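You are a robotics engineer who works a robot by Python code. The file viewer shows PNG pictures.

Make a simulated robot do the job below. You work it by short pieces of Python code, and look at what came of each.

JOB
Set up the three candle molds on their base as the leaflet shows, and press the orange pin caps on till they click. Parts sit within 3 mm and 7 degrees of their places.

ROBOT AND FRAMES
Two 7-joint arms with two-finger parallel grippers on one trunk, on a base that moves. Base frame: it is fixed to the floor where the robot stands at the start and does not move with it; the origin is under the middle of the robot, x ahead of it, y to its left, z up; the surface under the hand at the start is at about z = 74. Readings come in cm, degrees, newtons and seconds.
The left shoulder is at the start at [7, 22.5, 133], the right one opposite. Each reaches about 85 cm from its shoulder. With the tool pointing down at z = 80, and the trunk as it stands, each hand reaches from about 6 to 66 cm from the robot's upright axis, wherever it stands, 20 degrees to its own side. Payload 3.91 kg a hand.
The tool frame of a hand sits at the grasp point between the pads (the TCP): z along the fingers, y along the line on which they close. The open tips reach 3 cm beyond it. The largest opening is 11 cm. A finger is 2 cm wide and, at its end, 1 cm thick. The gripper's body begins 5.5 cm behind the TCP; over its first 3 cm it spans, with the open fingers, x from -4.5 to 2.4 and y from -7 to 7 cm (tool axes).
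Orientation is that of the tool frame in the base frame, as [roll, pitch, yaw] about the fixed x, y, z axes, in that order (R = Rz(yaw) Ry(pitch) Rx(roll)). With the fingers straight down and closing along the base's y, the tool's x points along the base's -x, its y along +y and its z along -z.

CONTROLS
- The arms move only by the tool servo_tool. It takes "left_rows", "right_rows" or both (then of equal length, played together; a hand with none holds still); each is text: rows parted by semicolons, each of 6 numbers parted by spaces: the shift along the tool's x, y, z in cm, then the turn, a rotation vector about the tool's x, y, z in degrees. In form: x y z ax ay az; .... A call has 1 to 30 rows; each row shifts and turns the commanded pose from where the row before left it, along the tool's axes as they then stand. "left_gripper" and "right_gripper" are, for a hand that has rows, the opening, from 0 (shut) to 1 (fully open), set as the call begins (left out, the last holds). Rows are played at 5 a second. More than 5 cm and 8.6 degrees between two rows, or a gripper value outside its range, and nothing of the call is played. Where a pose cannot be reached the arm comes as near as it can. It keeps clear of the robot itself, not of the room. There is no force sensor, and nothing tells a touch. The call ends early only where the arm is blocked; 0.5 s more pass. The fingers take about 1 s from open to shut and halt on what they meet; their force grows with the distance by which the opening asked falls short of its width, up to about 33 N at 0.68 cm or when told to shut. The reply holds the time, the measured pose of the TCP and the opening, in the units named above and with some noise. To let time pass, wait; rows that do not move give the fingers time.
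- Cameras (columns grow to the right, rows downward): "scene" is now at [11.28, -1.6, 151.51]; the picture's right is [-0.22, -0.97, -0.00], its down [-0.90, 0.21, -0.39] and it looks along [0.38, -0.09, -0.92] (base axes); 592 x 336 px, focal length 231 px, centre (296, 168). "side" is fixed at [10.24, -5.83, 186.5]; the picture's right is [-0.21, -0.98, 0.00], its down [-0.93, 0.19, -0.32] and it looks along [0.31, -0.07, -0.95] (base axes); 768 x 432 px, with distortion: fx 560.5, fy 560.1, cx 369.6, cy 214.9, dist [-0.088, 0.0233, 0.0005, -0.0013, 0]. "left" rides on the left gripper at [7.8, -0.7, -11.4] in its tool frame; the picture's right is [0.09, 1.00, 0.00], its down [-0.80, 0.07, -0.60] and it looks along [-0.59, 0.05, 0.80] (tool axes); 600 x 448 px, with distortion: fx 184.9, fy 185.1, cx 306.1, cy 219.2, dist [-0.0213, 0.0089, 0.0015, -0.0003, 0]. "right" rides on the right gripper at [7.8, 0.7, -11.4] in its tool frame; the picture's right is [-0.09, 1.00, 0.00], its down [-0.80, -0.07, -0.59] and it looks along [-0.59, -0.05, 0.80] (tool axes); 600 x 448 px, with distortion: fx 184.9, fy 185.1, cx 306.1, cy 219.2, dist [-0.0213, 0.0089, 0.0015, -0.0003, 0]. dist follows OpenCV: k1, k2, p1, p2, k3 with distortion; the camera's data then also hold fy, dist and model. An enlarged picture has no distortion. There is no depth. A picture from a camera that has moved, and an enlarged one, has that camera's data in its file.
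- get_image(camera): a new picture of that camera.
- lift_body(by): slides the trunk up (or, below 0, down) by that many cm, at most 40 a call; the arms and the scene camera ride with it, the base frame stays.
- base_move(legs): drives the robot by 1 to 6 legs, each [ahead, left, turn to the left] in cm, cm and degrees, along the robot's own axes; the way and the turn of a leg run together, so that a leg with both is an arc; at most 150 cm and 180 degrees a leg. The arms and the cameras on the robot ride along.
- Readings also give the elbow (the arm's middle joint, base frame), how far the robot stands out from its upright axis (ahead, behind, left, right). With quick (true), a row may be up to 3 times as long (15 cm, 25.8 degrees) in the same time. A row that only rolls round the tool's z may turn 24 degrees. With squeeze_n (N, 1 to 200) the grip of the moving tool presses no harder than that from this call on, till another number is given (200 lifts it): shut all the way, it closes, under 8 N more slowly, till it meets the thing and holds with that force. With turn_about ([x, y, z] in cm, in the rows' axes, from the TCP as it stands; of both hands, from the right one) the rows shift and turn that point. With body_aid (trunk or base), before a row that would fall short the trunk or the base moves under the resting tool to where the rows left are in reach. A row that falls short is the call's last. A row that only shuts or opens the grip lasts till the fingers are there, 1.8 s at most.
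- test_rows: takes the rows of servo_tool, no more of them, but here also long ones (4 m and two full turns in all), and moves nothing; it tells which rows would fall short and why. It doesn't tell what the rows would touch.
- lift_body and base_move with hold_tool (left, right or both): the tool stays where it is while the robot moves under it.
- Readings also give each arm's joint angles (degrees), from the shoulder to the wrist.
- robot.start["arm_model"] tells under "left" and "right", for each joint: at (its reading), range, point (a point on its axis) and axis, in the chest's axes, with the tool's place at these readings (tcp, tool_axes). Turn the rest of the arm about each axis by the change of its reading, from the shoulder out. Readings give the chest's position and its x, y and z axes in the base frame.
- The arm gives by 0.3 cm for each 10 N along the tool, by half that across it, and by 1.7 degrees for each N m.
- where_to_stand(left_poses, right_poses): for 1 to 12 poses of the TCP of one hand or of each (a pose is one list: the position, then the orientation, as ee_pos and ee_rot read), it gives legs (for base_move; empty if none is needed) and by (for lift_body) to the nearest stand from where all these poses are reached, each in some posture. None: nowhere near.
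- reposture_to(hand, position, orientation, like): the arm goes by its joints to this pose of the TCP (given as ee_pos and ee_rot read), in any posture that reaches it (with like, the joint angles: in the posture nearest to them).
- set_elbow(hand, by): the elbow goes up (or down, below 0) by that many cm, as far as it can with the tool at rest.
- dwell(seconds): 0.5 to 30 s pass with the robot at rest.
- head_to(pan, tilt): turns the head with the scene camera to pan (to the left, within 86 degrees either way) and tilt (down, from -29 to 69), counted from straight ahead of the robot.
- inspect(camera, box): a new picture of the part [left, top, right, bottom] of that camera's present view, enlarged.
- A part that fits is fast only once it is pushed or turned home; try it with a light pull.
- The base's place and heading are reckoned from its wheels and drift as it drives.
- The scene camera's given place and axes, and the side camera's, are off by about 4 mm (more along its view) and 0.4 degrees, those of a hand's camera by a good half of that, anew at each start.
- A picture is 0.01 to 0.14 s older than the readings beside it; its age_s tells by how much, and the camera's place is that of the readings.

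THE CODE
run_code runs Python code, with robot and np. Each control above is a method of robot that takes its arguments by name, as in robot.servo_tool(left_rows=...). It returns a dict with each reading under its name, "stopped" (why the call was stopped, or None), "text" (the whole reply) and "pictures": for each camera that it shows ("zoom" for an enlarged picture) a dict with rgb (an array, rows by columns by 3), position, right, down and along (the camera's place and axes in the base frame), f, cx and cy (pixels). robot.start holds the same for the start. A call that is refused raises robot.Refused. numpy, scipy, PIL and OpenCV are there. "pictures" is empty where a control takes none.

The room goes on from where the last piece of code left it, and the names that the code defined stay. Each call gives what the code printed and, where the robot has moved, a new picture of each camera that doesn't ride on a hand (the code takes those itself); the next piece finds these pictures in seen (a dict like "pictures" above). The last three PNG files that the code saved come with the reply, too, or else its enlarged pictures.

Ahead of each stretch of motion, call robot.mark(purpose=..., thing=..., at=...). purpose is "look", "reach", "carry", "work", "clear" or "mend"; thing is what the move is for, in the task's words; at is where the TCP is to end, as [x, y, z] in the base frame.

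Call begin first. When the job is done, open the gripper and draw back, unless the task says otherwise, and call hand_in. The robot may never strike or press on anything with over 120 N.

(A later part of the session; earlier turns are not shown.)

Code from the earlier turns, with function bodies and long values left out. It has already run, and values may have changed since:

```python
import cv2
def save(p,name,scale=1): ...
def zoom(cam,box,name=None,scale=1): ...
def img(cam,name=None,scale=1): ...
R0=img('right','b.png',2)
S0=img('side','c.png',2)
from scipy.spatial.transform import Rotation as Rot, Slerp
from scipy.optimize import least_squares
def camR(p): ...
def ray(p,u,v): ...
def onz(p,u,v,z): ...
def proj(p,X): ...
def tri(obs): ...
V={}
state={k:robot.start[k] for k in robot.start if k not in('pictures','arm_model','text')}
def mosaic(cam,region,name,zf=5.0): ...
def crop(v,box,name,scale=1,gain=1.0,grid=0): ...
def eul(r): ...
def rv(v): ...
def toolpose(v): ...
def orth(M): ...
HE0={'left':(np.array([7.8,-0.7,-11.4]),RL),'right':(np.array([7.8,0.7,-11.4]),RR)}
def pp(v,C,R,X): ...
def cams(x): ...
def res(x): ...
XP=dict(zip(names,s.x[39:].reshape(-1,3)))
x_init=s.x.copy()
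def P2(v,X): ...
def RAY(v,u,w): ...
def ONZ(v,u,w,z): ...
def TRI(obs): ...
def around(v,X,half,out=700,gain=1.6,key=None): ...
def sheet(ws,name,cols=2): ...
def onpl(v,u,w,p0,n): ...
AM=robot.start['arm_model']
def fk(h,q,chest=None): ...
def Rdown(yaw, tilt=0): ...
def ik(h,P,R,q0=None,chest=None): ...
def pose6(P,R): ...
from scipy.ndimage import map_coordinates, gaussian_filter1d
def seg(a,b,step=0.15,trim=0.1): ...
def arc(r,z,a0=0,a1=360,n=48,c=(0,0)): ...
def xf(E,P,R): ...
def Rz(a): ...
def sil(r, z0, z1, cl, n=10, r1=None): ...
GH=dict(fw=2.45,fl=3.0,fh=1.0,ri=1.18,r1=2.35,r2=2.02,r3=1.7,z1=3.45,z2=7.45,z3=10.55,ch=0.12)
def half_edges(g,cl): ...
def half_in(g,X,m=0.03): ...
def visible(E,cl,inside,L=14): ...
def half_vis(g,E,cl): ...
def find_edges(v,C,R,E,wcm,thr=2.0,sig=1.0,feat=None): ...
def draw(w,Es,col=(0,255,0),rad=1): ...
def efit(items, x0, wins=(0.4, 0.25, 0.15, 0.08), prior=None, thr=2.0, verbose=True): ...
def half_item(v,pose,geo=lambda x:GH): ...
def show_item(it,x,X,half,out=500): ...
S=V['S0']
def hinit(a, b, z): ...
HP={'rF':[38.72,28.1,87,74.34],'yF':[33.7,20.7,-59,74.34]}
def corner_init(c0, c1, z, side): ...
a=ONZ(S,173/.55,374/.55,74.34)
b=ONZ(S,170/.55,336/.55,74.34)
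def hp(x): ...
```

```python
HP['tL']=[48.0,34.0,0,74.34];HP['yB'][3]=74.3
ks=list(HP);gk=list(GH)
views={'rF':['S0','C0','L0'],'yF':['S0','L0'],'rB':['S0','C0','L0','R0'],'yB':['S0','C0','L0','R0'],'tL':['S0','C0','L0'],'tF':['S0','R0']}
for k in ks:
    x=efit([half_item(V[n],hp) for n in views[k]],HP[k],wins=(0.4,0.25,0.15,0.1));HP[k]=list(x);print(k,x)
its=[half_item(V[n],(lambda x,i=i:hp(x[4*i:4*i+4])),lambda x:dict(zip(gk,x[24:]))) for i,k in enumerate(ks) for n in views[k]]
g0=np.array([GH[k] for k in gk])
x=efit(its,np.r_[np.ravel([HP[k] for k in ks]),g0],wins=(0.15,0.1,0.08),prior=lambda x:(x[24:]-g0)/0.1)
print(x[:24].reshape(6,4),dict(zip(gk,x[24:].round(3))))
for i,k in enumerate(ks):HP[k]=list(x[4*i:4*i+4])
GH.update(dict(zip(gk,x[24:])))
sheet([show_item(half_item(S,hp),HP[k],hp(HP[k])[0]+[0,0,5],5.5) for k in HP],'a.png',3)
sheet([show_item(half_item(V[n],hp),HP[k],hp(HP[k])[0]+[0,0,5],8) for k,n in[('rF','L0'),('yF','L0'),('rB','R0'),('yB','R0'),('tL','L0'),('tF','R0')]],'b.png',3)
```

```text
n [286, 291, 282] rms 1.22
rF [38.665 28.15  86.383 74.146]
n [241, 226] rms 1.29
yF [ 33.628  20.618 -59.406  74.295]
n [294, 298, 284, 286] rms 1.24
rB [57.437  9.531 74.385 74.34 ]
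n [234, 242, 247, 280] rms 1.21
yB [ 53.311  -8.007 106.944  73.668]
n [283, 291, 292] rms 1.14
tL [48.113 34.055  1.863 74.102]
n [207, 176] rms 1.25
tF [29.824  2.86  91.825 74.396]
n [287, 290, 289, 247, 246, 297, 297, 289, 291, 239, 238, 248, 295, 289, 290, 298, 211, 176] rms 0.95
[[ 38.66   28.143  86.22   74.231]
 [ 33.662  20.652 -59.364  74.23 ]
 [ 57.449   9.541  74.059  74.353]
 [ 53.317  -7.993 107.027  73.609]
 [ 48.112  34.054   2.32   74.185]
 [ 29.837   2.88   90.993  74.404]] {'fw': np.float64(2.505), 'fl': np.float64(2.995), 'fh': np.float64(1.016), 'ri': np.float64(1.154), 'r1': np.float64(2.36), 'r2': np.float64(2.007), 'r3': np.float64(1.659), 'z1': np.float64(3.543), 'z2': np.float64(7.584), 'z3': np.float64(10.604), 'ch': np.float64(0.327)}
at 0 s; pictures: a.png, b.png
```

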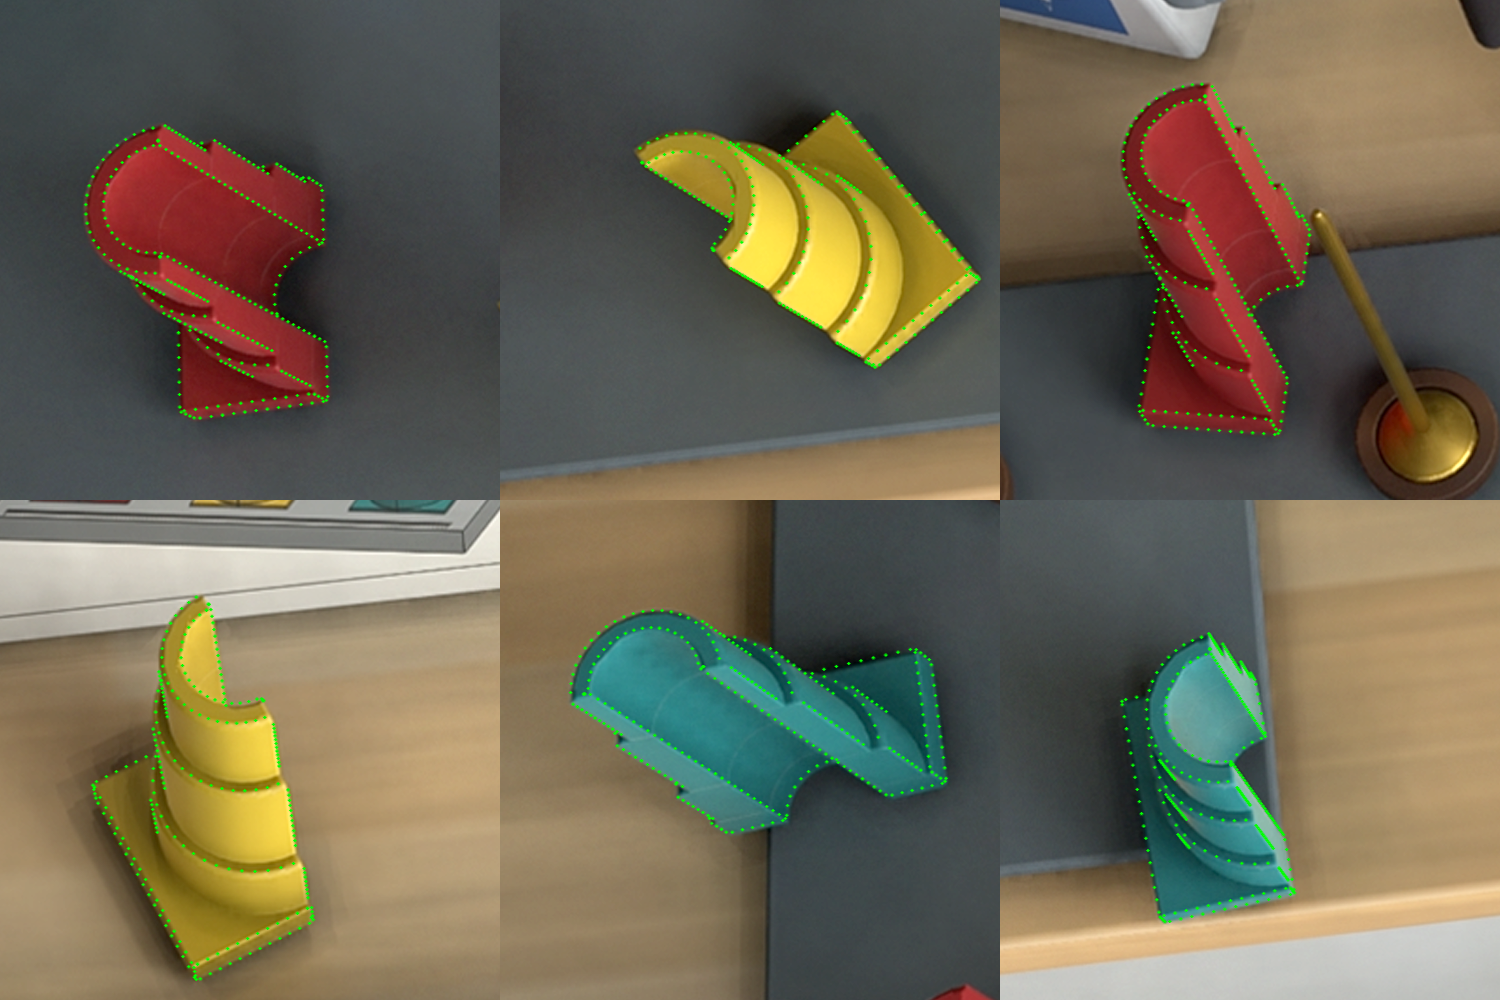

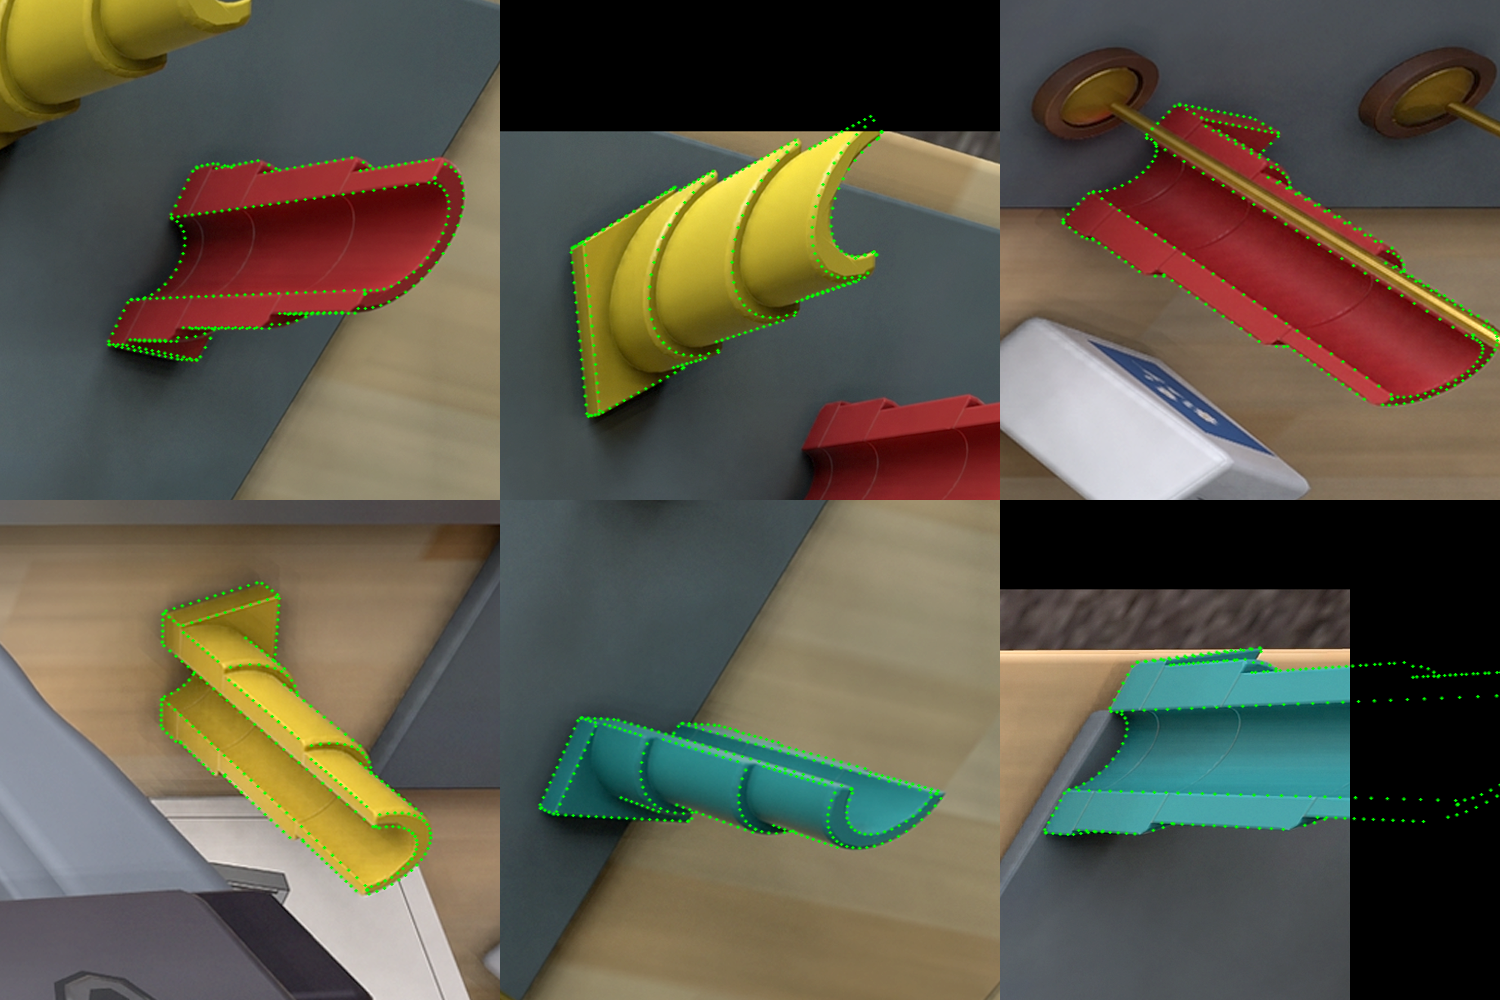

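```python
def ring_edges(g,cl):
    ro,ri,h=g['ro'],g['ri'],g['h'];c=g.get('c',0.05)
    return np.vstack([arc(ro-c*.3,h-c*.3,n=60),arc(ri,h,n=48),arc(ro-c*.3,c*.3,n=60),arc(ri+g.get('cb',0)*0,g.get('cb',0),n=48),sil(ro,0.1,h-.1,cl,4)])
def ring_in(g,X,m=0.04):
    r=np.hypot(X[...,0],X[...,1]);z=X[...,2]
    return (r>g['ri']+m*.5)&(r<g['ro']-m)&(z>g.get('cb',0)*(r<g['ri']+.1)+m*.5)&(z<g['h']-m)
def ring_item(v,pose,geo):
    def fn(x,full):
        P,R=pose(x);g=geo(x);cl=(v['C']-P)@R;E=ring_edges(g,cl)
        return v['C'],v['R'],xf(E,P,R),(visible(E,cl,lambda X:ring_in(g,X),6) if full else None)
    return v,fn
R_=V['R0']
RP={}
for k,u,z in[('b1',(846,127),73.65),('b2',(644,138),74.25),('b3',(341,206),74.25),('w1',(722,482),73.65),('w2',(531,400),74.25),('w3',(379,348),74.25)]:
    X=ONZ(R_,u[0]/.65,u[1]/.65,z+0.7);RP[k]=[X[0],X[1],z]
rviews={'b1':['R0','S0'],'b2':['R0','S0'],'b3':['R0','S0'],'w1':['R0','S0','L0','C0'],'w2':['R0','L0','C0'],'w3':['R0','S0','C0']}
GR={'b':dict(ro=2.85,ri=2.08,h=1.1,cb=0.1),'w':dict(ro=2.5,ri=1.72,h=1.1,cb=0.1)}
for c in 'bw':
    kk=[c+i for i in '123'];gk=['ro','ri','h','cb']
    its=[ring_item(V[n],(lambda x,i=i:(x[3*i:3*i+3],np.eye(3))),lambda x:dict(zip(gk,x[9:]))) for i,k in enumerate(kk) for n in rviews[k]]
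    x0=np.r_[np.ravel([RP[k] for k in kk]),[GR[c][k] for k in gk]]
    x=efit(its,x0,wins=(0.3,0.2,0.12,0.08),prior=lambda x:(x-x0)/0.2)
    print(x[:9].reshape(3,3),x[9:])
    for i,k in enumerate(kk):RP[k]=list(x[3*i:3*i+3])
    GR[c]=dict(zip(gk,x[9:]))
sheet([show_item(ring_item(V[n],lambda x:(np.array(x),np.eye(3)),lambda x:GR[k[0]]),RP[k],np.array(RP[k])+[0,0,.5],4.5) for k,n in[('b1','R0'),('b1','S0'),('b3','R0'),('w1','R0'),('w1','L0'),('w2','L0')]],'a.png',3)
sheet([around(V[n],XP[k]-[0,0,1],4.2,key=n+k) for k,n in[('f1','R0'),('f1','L0'),('f1','S0'),('f3','L0')]],'b.png')
c1=TRI([(R_,580/.65,289/.65),(S,1121/.55,354/.55),(V['C0'],1015/.8,342/.8)]);c2=TRI([(R_,201/.65,165/.65),(S,1416/.55,404/.55)]);c3=TRI([(R_,283/.65,406/.65),(V['C0'],1203/.8,241/.8)])
print(c1,c2,c3)
sheet([around(V[n],c[0]-[0,0,1],2.5,500) for c,n in[(c1,'R0'),(c1,'S0'),(c1,'C0'),(c2,'R0'),(c3,'R0'),(c3,'C0')]],'c.png',3)
```

```text
n [169, 170, 159, 170, 171, 167] rms 1.02
[[ 28.306 -23.309  73.405]
 [ 27.85  -34.365  74.247]
 [ 29.522 -51.654  74.18 ]] [2.775 2.049 1.403 0.322]
n [168, 169, 161, 169, 167, 163, 169, 169, 170, 168] rms 0.91
[[ 50.025 -28.193  73.711]
 [ 41.991 -41.989  74.569]
 [ 37.543 -51.419  74.649]] [2.457 1.69  1.19  0.117]
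(array([ 34.887, -38.283,  76.195]), [0.06, 0.06, 0.02]) (array([ 26.774, -57.904,  77.22 ]), [0.02, 0.02]) (array([ 40.402, -58.585,  76.491]), [0.05, 0.05])
at 0 s; pictures: a.png, b.png, c.png
```

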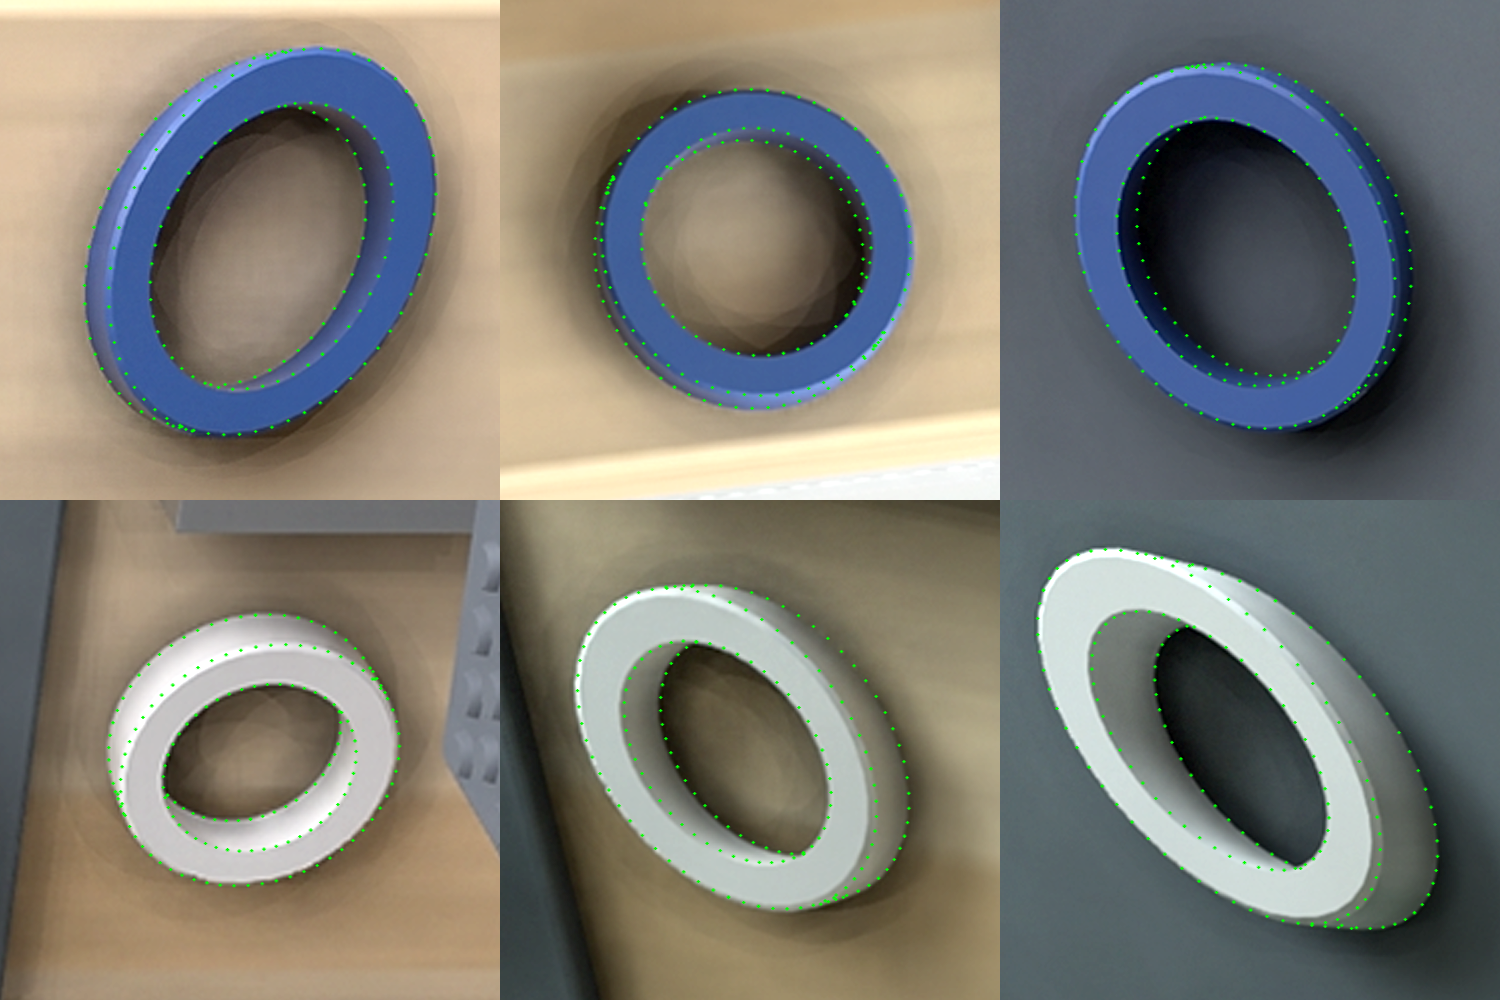

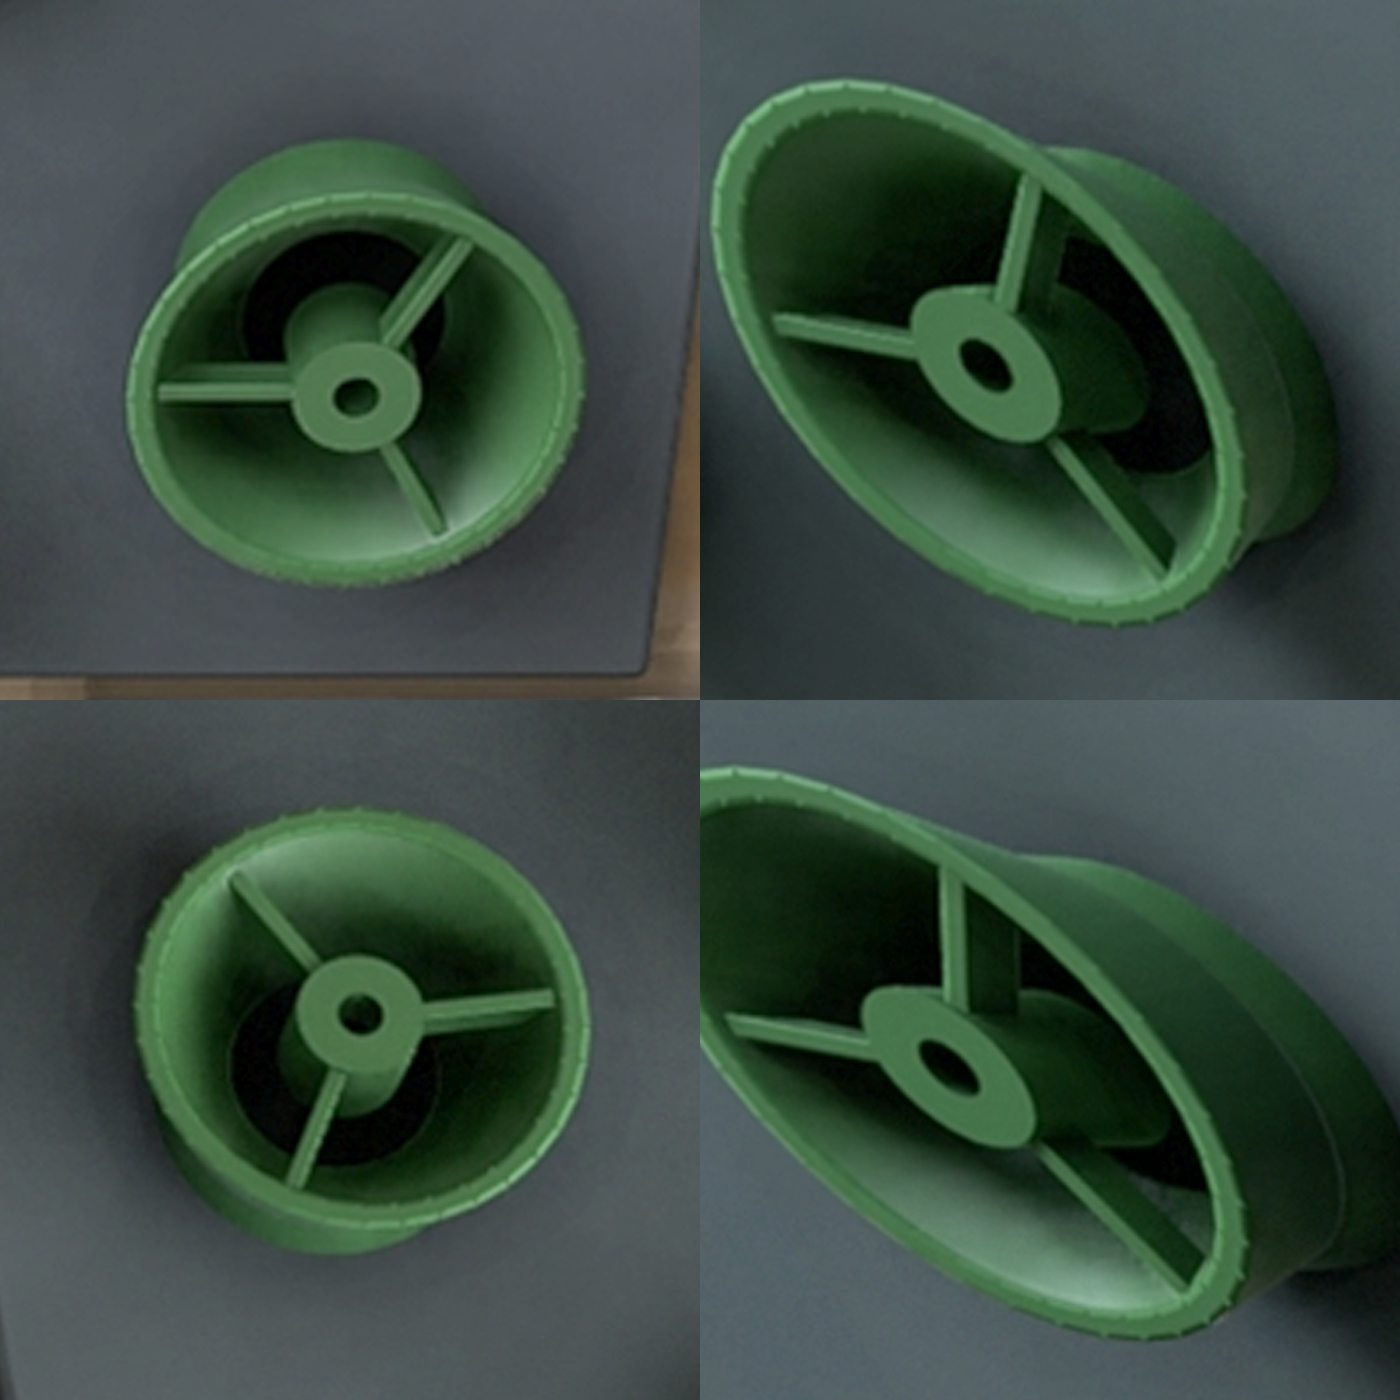

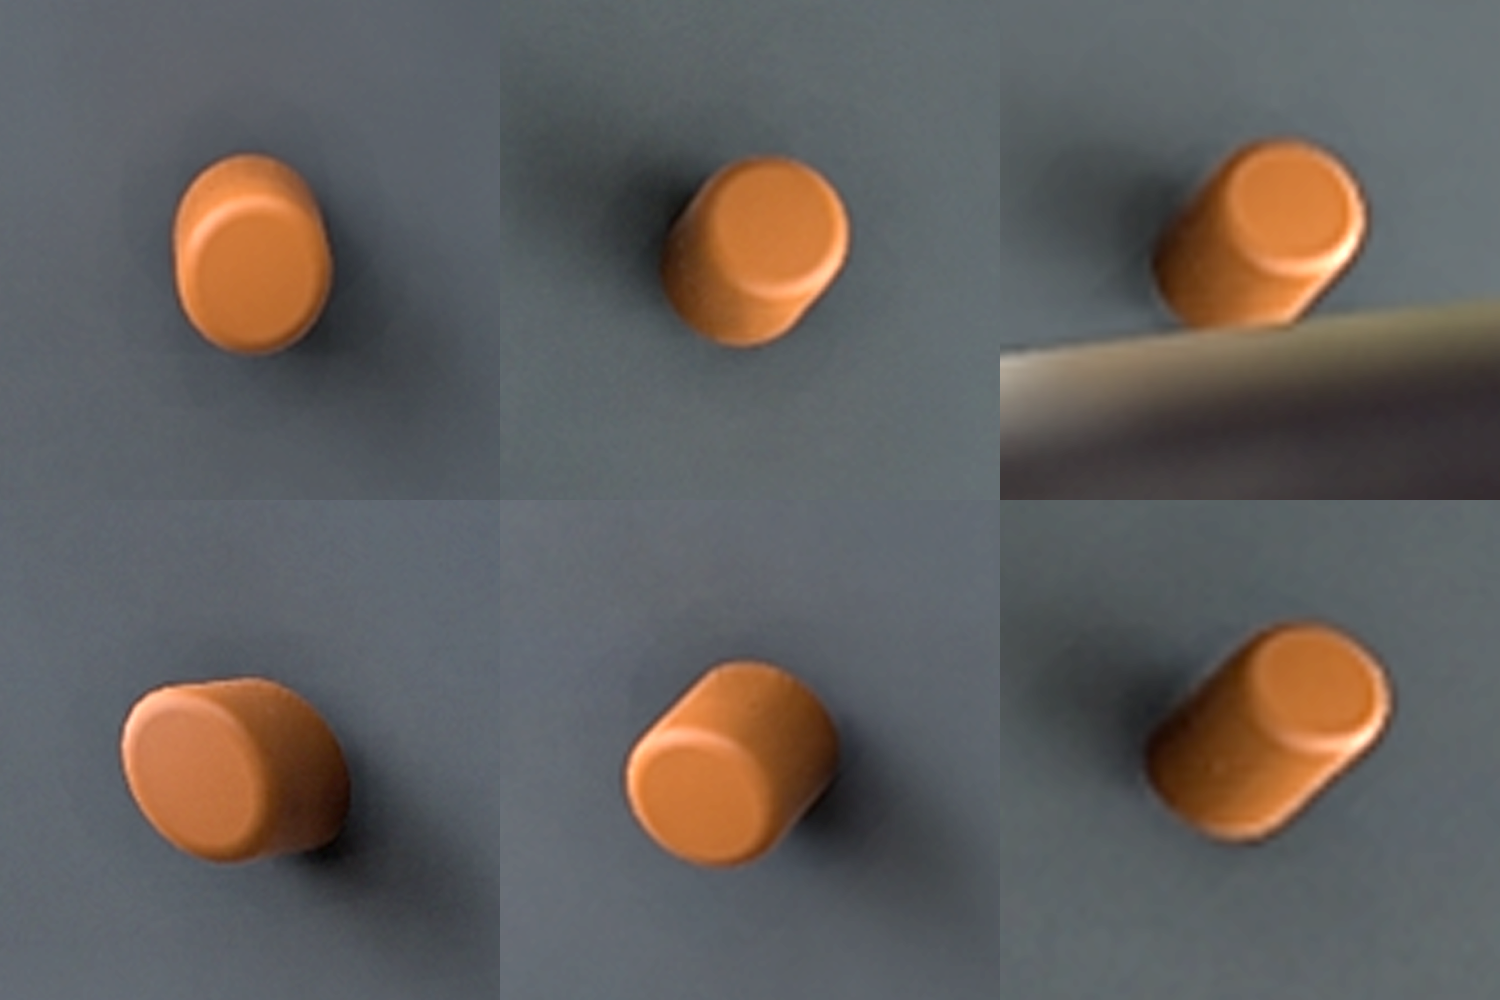

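```python
def fk(h,q,chest=None):
    m=AM[h];R=np.eye(3);t=np.zeros(3);pts=[]
    for i in range(7):
        ax=np.array(m['axis'][i]);ax=ax/np.linalg.norm(ax);p=np.array(m['point'][i])
        pts.append(R@p+t)
        Ri=rv(ax*(q[i]-m['at'][i]));t=R@(p-Ri@p)+t;R=R@Ri
    P=R@np.array(m['tcp'])+t;Rt=R@orth(np.array(m['tool_axes']).T)
    if chest is None: c=np.array(state['chest position']);A=orth(np.array(state['chest axes']).T)
    else: c=np.array(chest[:3]);A=Rz(chest[3])
    return c+A@P,A@Rt,np.array([c+A@p for p in pts])
def ikm(h,P,R,chest=None,seeds=None):
    lo,hi=np.array(AM[h]['range']).T;best=None
    def f(q):
        p,r,_=fk(h,q,chest);mg=np.minimum(q-lo,hi-q);mg[3]=min(q[3]-20,hi[3]-q[3])
        return np.r_[p-P,0.3*np.degrees(Rot.from_matrix(r.T@R).as_rotvec()),0.004*np.maximum(0,25-mg)]
    for q0 in seeds or ([85,15,-110,75,-60,10,60],[85,15,-110,75,-60,10,-80],[30,60,-40,100,-50,0,0]):
        s=least_squares(f,q0,bounds=(lo,hi),max_nfev=60)
        if best is None or s.cost<best.cost:best=s
    q=best.x;return q,np.linalg.norm(best.fun[:6]),np.minimum(q-lo,hi-q).min()
PK=np.array([[42.1,-4.8],[41.23,-14.75],[40.36,-24.7]])
Lp=[('pin3',[56,28.8,87.5],130,0),('pin1',[54,6.7,87.5],150,0),('pkR',[*PK[2],87],130,0),('hR',[40.3,-25.7,85.5],-95,0),('hRhi',[40.3,-25.7,101],-95,0),('hR2',[40.4,-23.7,101],85,0),('tL',[49,34,85],2,0),('rB',[57.7,10.5,85],74,0),('yB',[53,-7,84.5],107,0),('tF',[29.8,3.9,85],91,0),('yF',[34,20,85],-59,0)]
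Rp=[('b1',[28.3,-23.3,76.5],30,28),('b2',[27.8,-34.4,77],30,28),('b3',[29.5,-51.6,77],0,28),('bL',[41,-4.8,81],-5,28),('bLhi',[41,-4.8,93],-5,28),('bR',[39,-24.7,81],-5,28),('w1',[50,-28.2,77],120,0),('f3',[47.8,-53,79],120,0),('fL',[42.1,-4.8,89],120,0),('fLhi',[42.1,-4.8,96],120,0),('c2',[26.7,-58,78],120,0),('c3',[40.4,-58.6,78],120,0)]
for ch in([-3,-11.7,133,-5],[-3,-11.7,123,-5]):
    print(ch)
    for h,ps in(('left',Lp),('right',Rp)):
        for n,P,y,t in ps:
            q,e,m=ikm(h,np.array(P),Rdown(y,t),ch);print(' ',h,n,q.round(0),round(e,2),round(m))
```

```text
[-3, -11.7, 133, -5]
  left pin3 [  80.   40. -122.   44.  -56.   21.   58.] 0.0 25
  left pin1 [  82.   28. -117.   64.  -59.    7.  104.] 0.0 25
  left pkR [  77.  -12. -116.   58.  -64.    1.  118.] 0.0 11
  left hR [  73.  -15. -114.   51.  -65.   -1. -111.] 0.0 8
  left hRhi [ 103.  -12. -118.   76.  -63.   20.  -91.] 0.0 11
  left hR2 [ 104.   -8. -119.   80.  -62.   19.   89.] 0.0 15
  left tL [  77.   55. -119.   58.  -52.   13.  -73.] 0.0 28
  left rB [  78.   22. -120.   45.  -56.   15.   19.] 0.0 27
  left yB [  77.    7. -118.   50.  -59.    8.   70.] 0.0 25
  left tF [  69.   48. -113.  113.  -59.  -27.   66.] 0.0 25
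  left yF [  75.   70. -117.  106.  -51.  -15. -113.] 0.0 30
  right b1 [  51.   41. -122.  103.    2.  -40.  -98.] 0.0 25
  right b2 [  52.   59. -122.  105.    5.  -27. -108.] 0.0 25
  right b3 [  52.   71. -120.   97.    5.  -22.  -87.] 0.0 27
  right bL [ 34.   3. -81.  72. -17. -69. -83.] 0.0 26
  right bLhi [ 30.   1. -61.  88. -45. -87. -74.] 0.0 24
  right bR [  64.   30. -117.   96.  -33.  -49.  -39.] 0.0 30
  right w1 [ 30.   2. -19.  45. -36. -70. 105.] 0.0 25
  right f3 [ 29.  18.   6.  45. -43. -71.  82.] 0.0 41
  right fL [  81.  -14. -117.   59.  -64.    4. -139.] 0.0 9
  right fLhi [  94.  -13. -118.   70.  -64.   13. -130.] 0.0 10
  right c2 [ 19.  69. -58.  84. -51. -16. 148.] 0.0 24
  right c3 [ 48.  48. -76.  51. -59.  -9. 142.] 0.0 25
[-3, -11.7, 123, -5]
  left pin3 [  96.   47. -125.   58.  -65.   19.   59.] 0.0 19
  left pin1 [  99.   31. -124.   77.  -63.   14.  112.] 0.0 21
  left pkR [  96.  -10. -119.   74.  -63.   14.  131.] 0.0 13
  left hR [  93.  -12. -118.   70.  -64.   13.  -96.] 0.0 11
  left hRhi [ 119.  -11. -117.   81.  -62.   33.  -87.] 0.0 12
  left hR2 [ 120.   -7. -118.   85.  -61.   32.   93.] 0.0 16
  left tL [  96.   63. -124.   71.  -64.   11.  -73.] 0.0 20
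  left rB [  93.   29. -124.   62.  -62.   17.   25.] 0.0 22
  left yB [  93.   11. -123.   68.  -61.   15.   81.] 0.0 23
  left tF [  96.   48. -124.  128.  -63.  -14.   81.] 0.0 16
  left yF [  98.   78. -124.  118.  -66.  -11. -107.] 0.0 18
  right b1 [  13.   53.  -66.  121.  -19.  -51. -118.] 0.0 23
  right b2 [  10.   73.  -62.  124.  -18.  -33. -116.] 0.0 20
  right b3 [  68.   88. -122.  115.   -9.  -24.  -89.] 0.0 25
  right bL [ 34.   2. -66.  84. -51. -82. -63.] 0.0 25
  right bLhi [ 108.  -13. -117.   95.  -67.  -12.   18.] 0.0 10
  right bR [  82.   30. -119.  111.  -54.  -45.  -16.] 0.0 28
  right w1 [ 28.  -3.  -3.  62. -60. -91. 119.] 0.0 20
  right f3 [ 70.  45. -90.  58. -70.  -4. 158.] 0.0 14
  right fL [  99.  -12. -118.   73.  -63.   17. -128.] 0.0 11
  right fLhi [ 111.  -11. -118.   79.  -62.   26. -124.] 0.0 12
  right c2 [  7.  79. -36. 100. -64. -15. 156.] 0.0 16
  right c3 [ 65.  60. -89.  72. -66.  -5. 155.] 0.0 17
at 0 s; pictures: none, as the robot has not moved
```

```python
LOG=[]
def upd(r):
    for k in r:
        if k not in('pictures','text','stopped'): state[k]=r[k]
    LOG.append({k:v for k,v in r.items() if k!='pictures'})
    if r.get('stopped'): print('STOPPED',r['stopped'])
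    return r
robot.mark(purpose='reach',thing='pins, with all three pockets of the base in reach',at=[48,-16,109])
r=upd(robot.base_move(legs=[[-2.5,-11.7,-5]]))
print(r['text']);print(r['pictures'].keys())
```

```text
time_s: 1.9
left_ee_pos: [47.99, -16.36, 109.16]
left_ee_rot: [179.8, -0.1, 175.0]
left_grip_width: 11.0
left_joint angles: [100.7, 8.4, -100.3, 77.3, -83.8, 12.2, 158.7]
left_elbow: [35.51, 10.17, 137.94]
right_ee_pos: [27.25, -54.1, 103.8]
right_ee_rot: [179.8, -0.1, 175.0]
right_grip_width: 11.0
right_joint angles: [0.0, 101.4, -12.3, 123.8, -73.4, 2.7, 123.0]
right_elbow: [1.63, -64.29, 138.39]
trunk travel left (down, up): [-82.5, 11.5]
robot x, y, heading: [-3.21, -11.7, -4.9]
stands out: [56.0, 26.5, 31.4, 59.7]
chest position: [-2.67, -12.05, 132.99]
chest axes: [[0.9963, -0.0861, -0.0034], [0.0861, 0.9963, 0.0029], [0.0032, -0.0031, 1.0]]
head pan, tilt: [-12.9, 67.0]
dict_keys([])
at 2 s; pictures: scene, side
```

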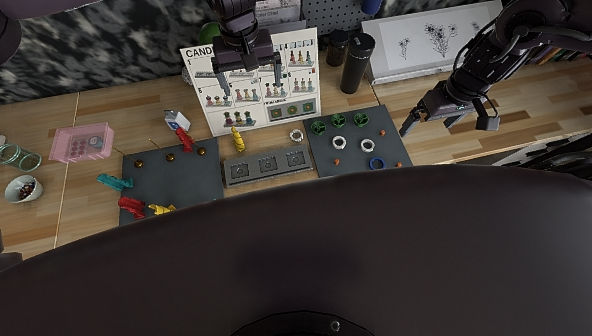

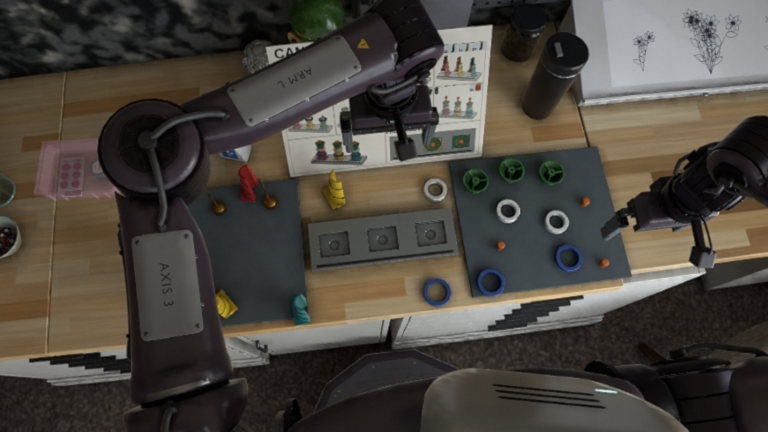

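```python
mosaic('left',[60,0,600,250],'L1',5)
mosaic('right',[240,50,600,260],'R1',5)
mosaic('side',[295,130,640,320],'S1',5)
mosaic('scene',[90,90,420,230],'C1',5)
zoom('scene',[175,30,325,140],'c.png',2)
save(V['L1'],'a.png',0.55);save(V['R1'],'b.png',0.75)
for n in('L1','R1'):
    v=V[n];P,R=toolpose(v);print(n,R.T@(v['position']-P),np.degrees(Rot.from_matrix(HE0[v['cam']][1].T@R.T@camR(v)).as_rotvec()))
for n in('L0','R0'):
    v=V[n];P,R=toolpose(v);print(n,R.T@(v['position']-P),np.degrees(Rot.from_matrix(HE0[v['cam']][1].T@R.T@camR(v)).as_rotvec()))
print(V['S1']['position'],V['S1']['along'])
```

```text
L1 [  7.864  -0.717 -11.389] [ 0.121 -0.049 -0.058]
R1 [  7.865   0.678 -11.314] [ 0.236  0.021 -0.032]
L0 [  7.74   -0.73  -11.394] [-0.055 -0.091  0.022]
R0 [  7.758   0.903 -11.385] [ 0.082 -0.041  0.029]
[ 10.24  -5.83 186.5 ] [ 0.313 -0.066 -0.948]
at 2 s; pictures: c.png, a.png, b.png
```

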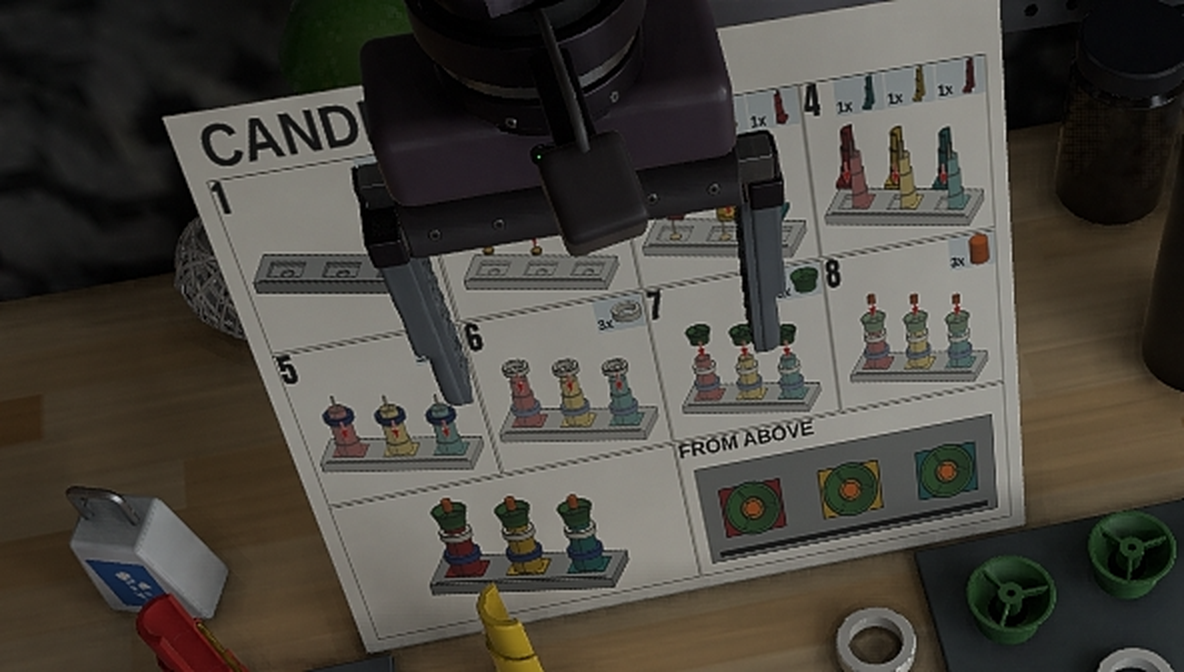

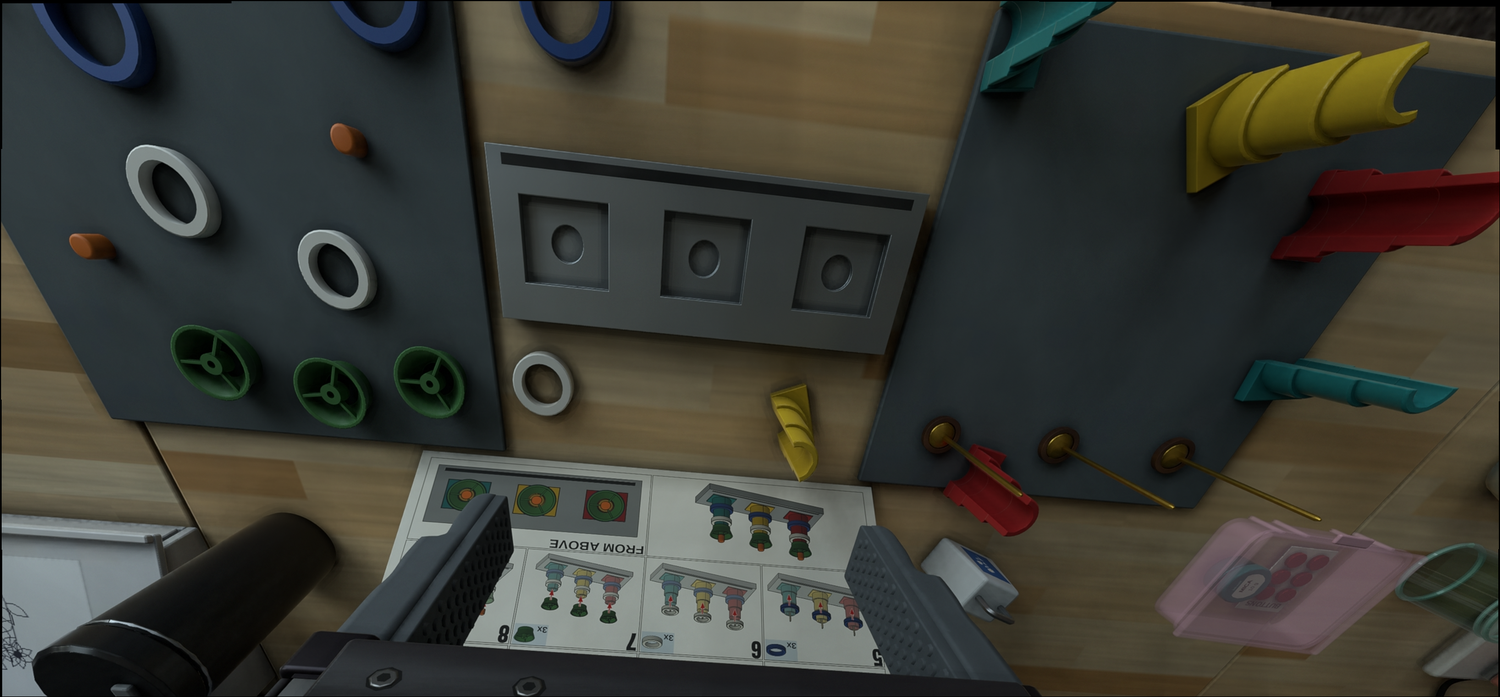

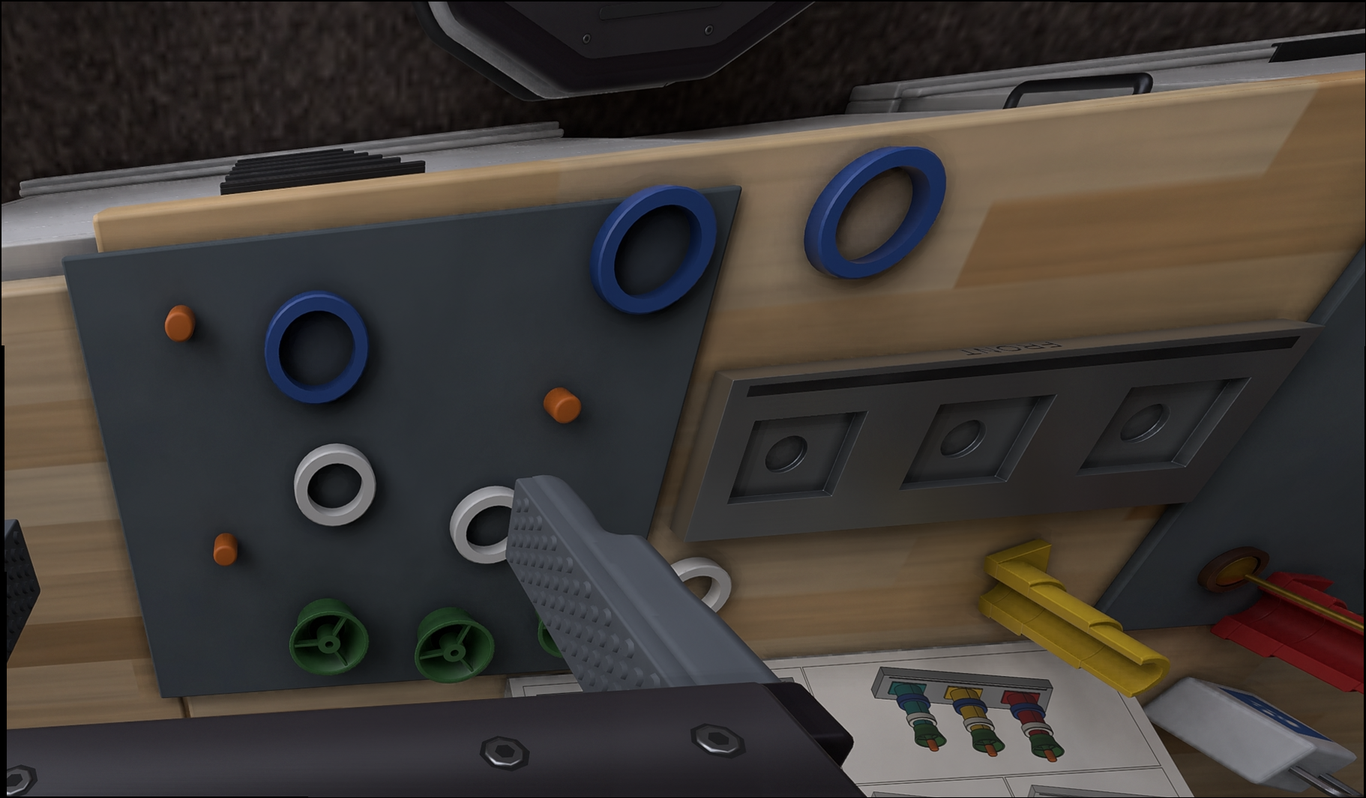

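```python
def given(v): return np.array(v['position']),camR(v)
for n,i in(('L1',0),('R1',1)):
    C,R=given(V[n]);h=V[n]['cam'];Rt=R@HE0[h][1].T;d=x_init[6*i:6*i+6]
    V[n]['C'],V[n]['R']=C+Rt@d[:3],R@rv(d[3:])
V['S1']['C'],V['S1']['R']=V['S0']['C'],V['S0']['R']
C,R=given(V['C1']);V['C1']['C'],V['C1']['R']=C+x_init[18:21],R@rv(x_init[21:24])
sheet([around(V[n],[*PK[2],75.3],4.8,gain=2.2) for n in('L1','R0','S1','C1')],'a.png')
sheet([around(V[n],[54,6.7,75.3],3,gain=2.2) for n in('L0','R0','S0','C0')],'b.png')
sheet([around(V[n],XP['pin2'],1.5,500,gain=2.2) for n in('L0','L1','S0')],'c.png',3)
```

```text
at 2 s; pictures: a.png, b.png, c.png
```

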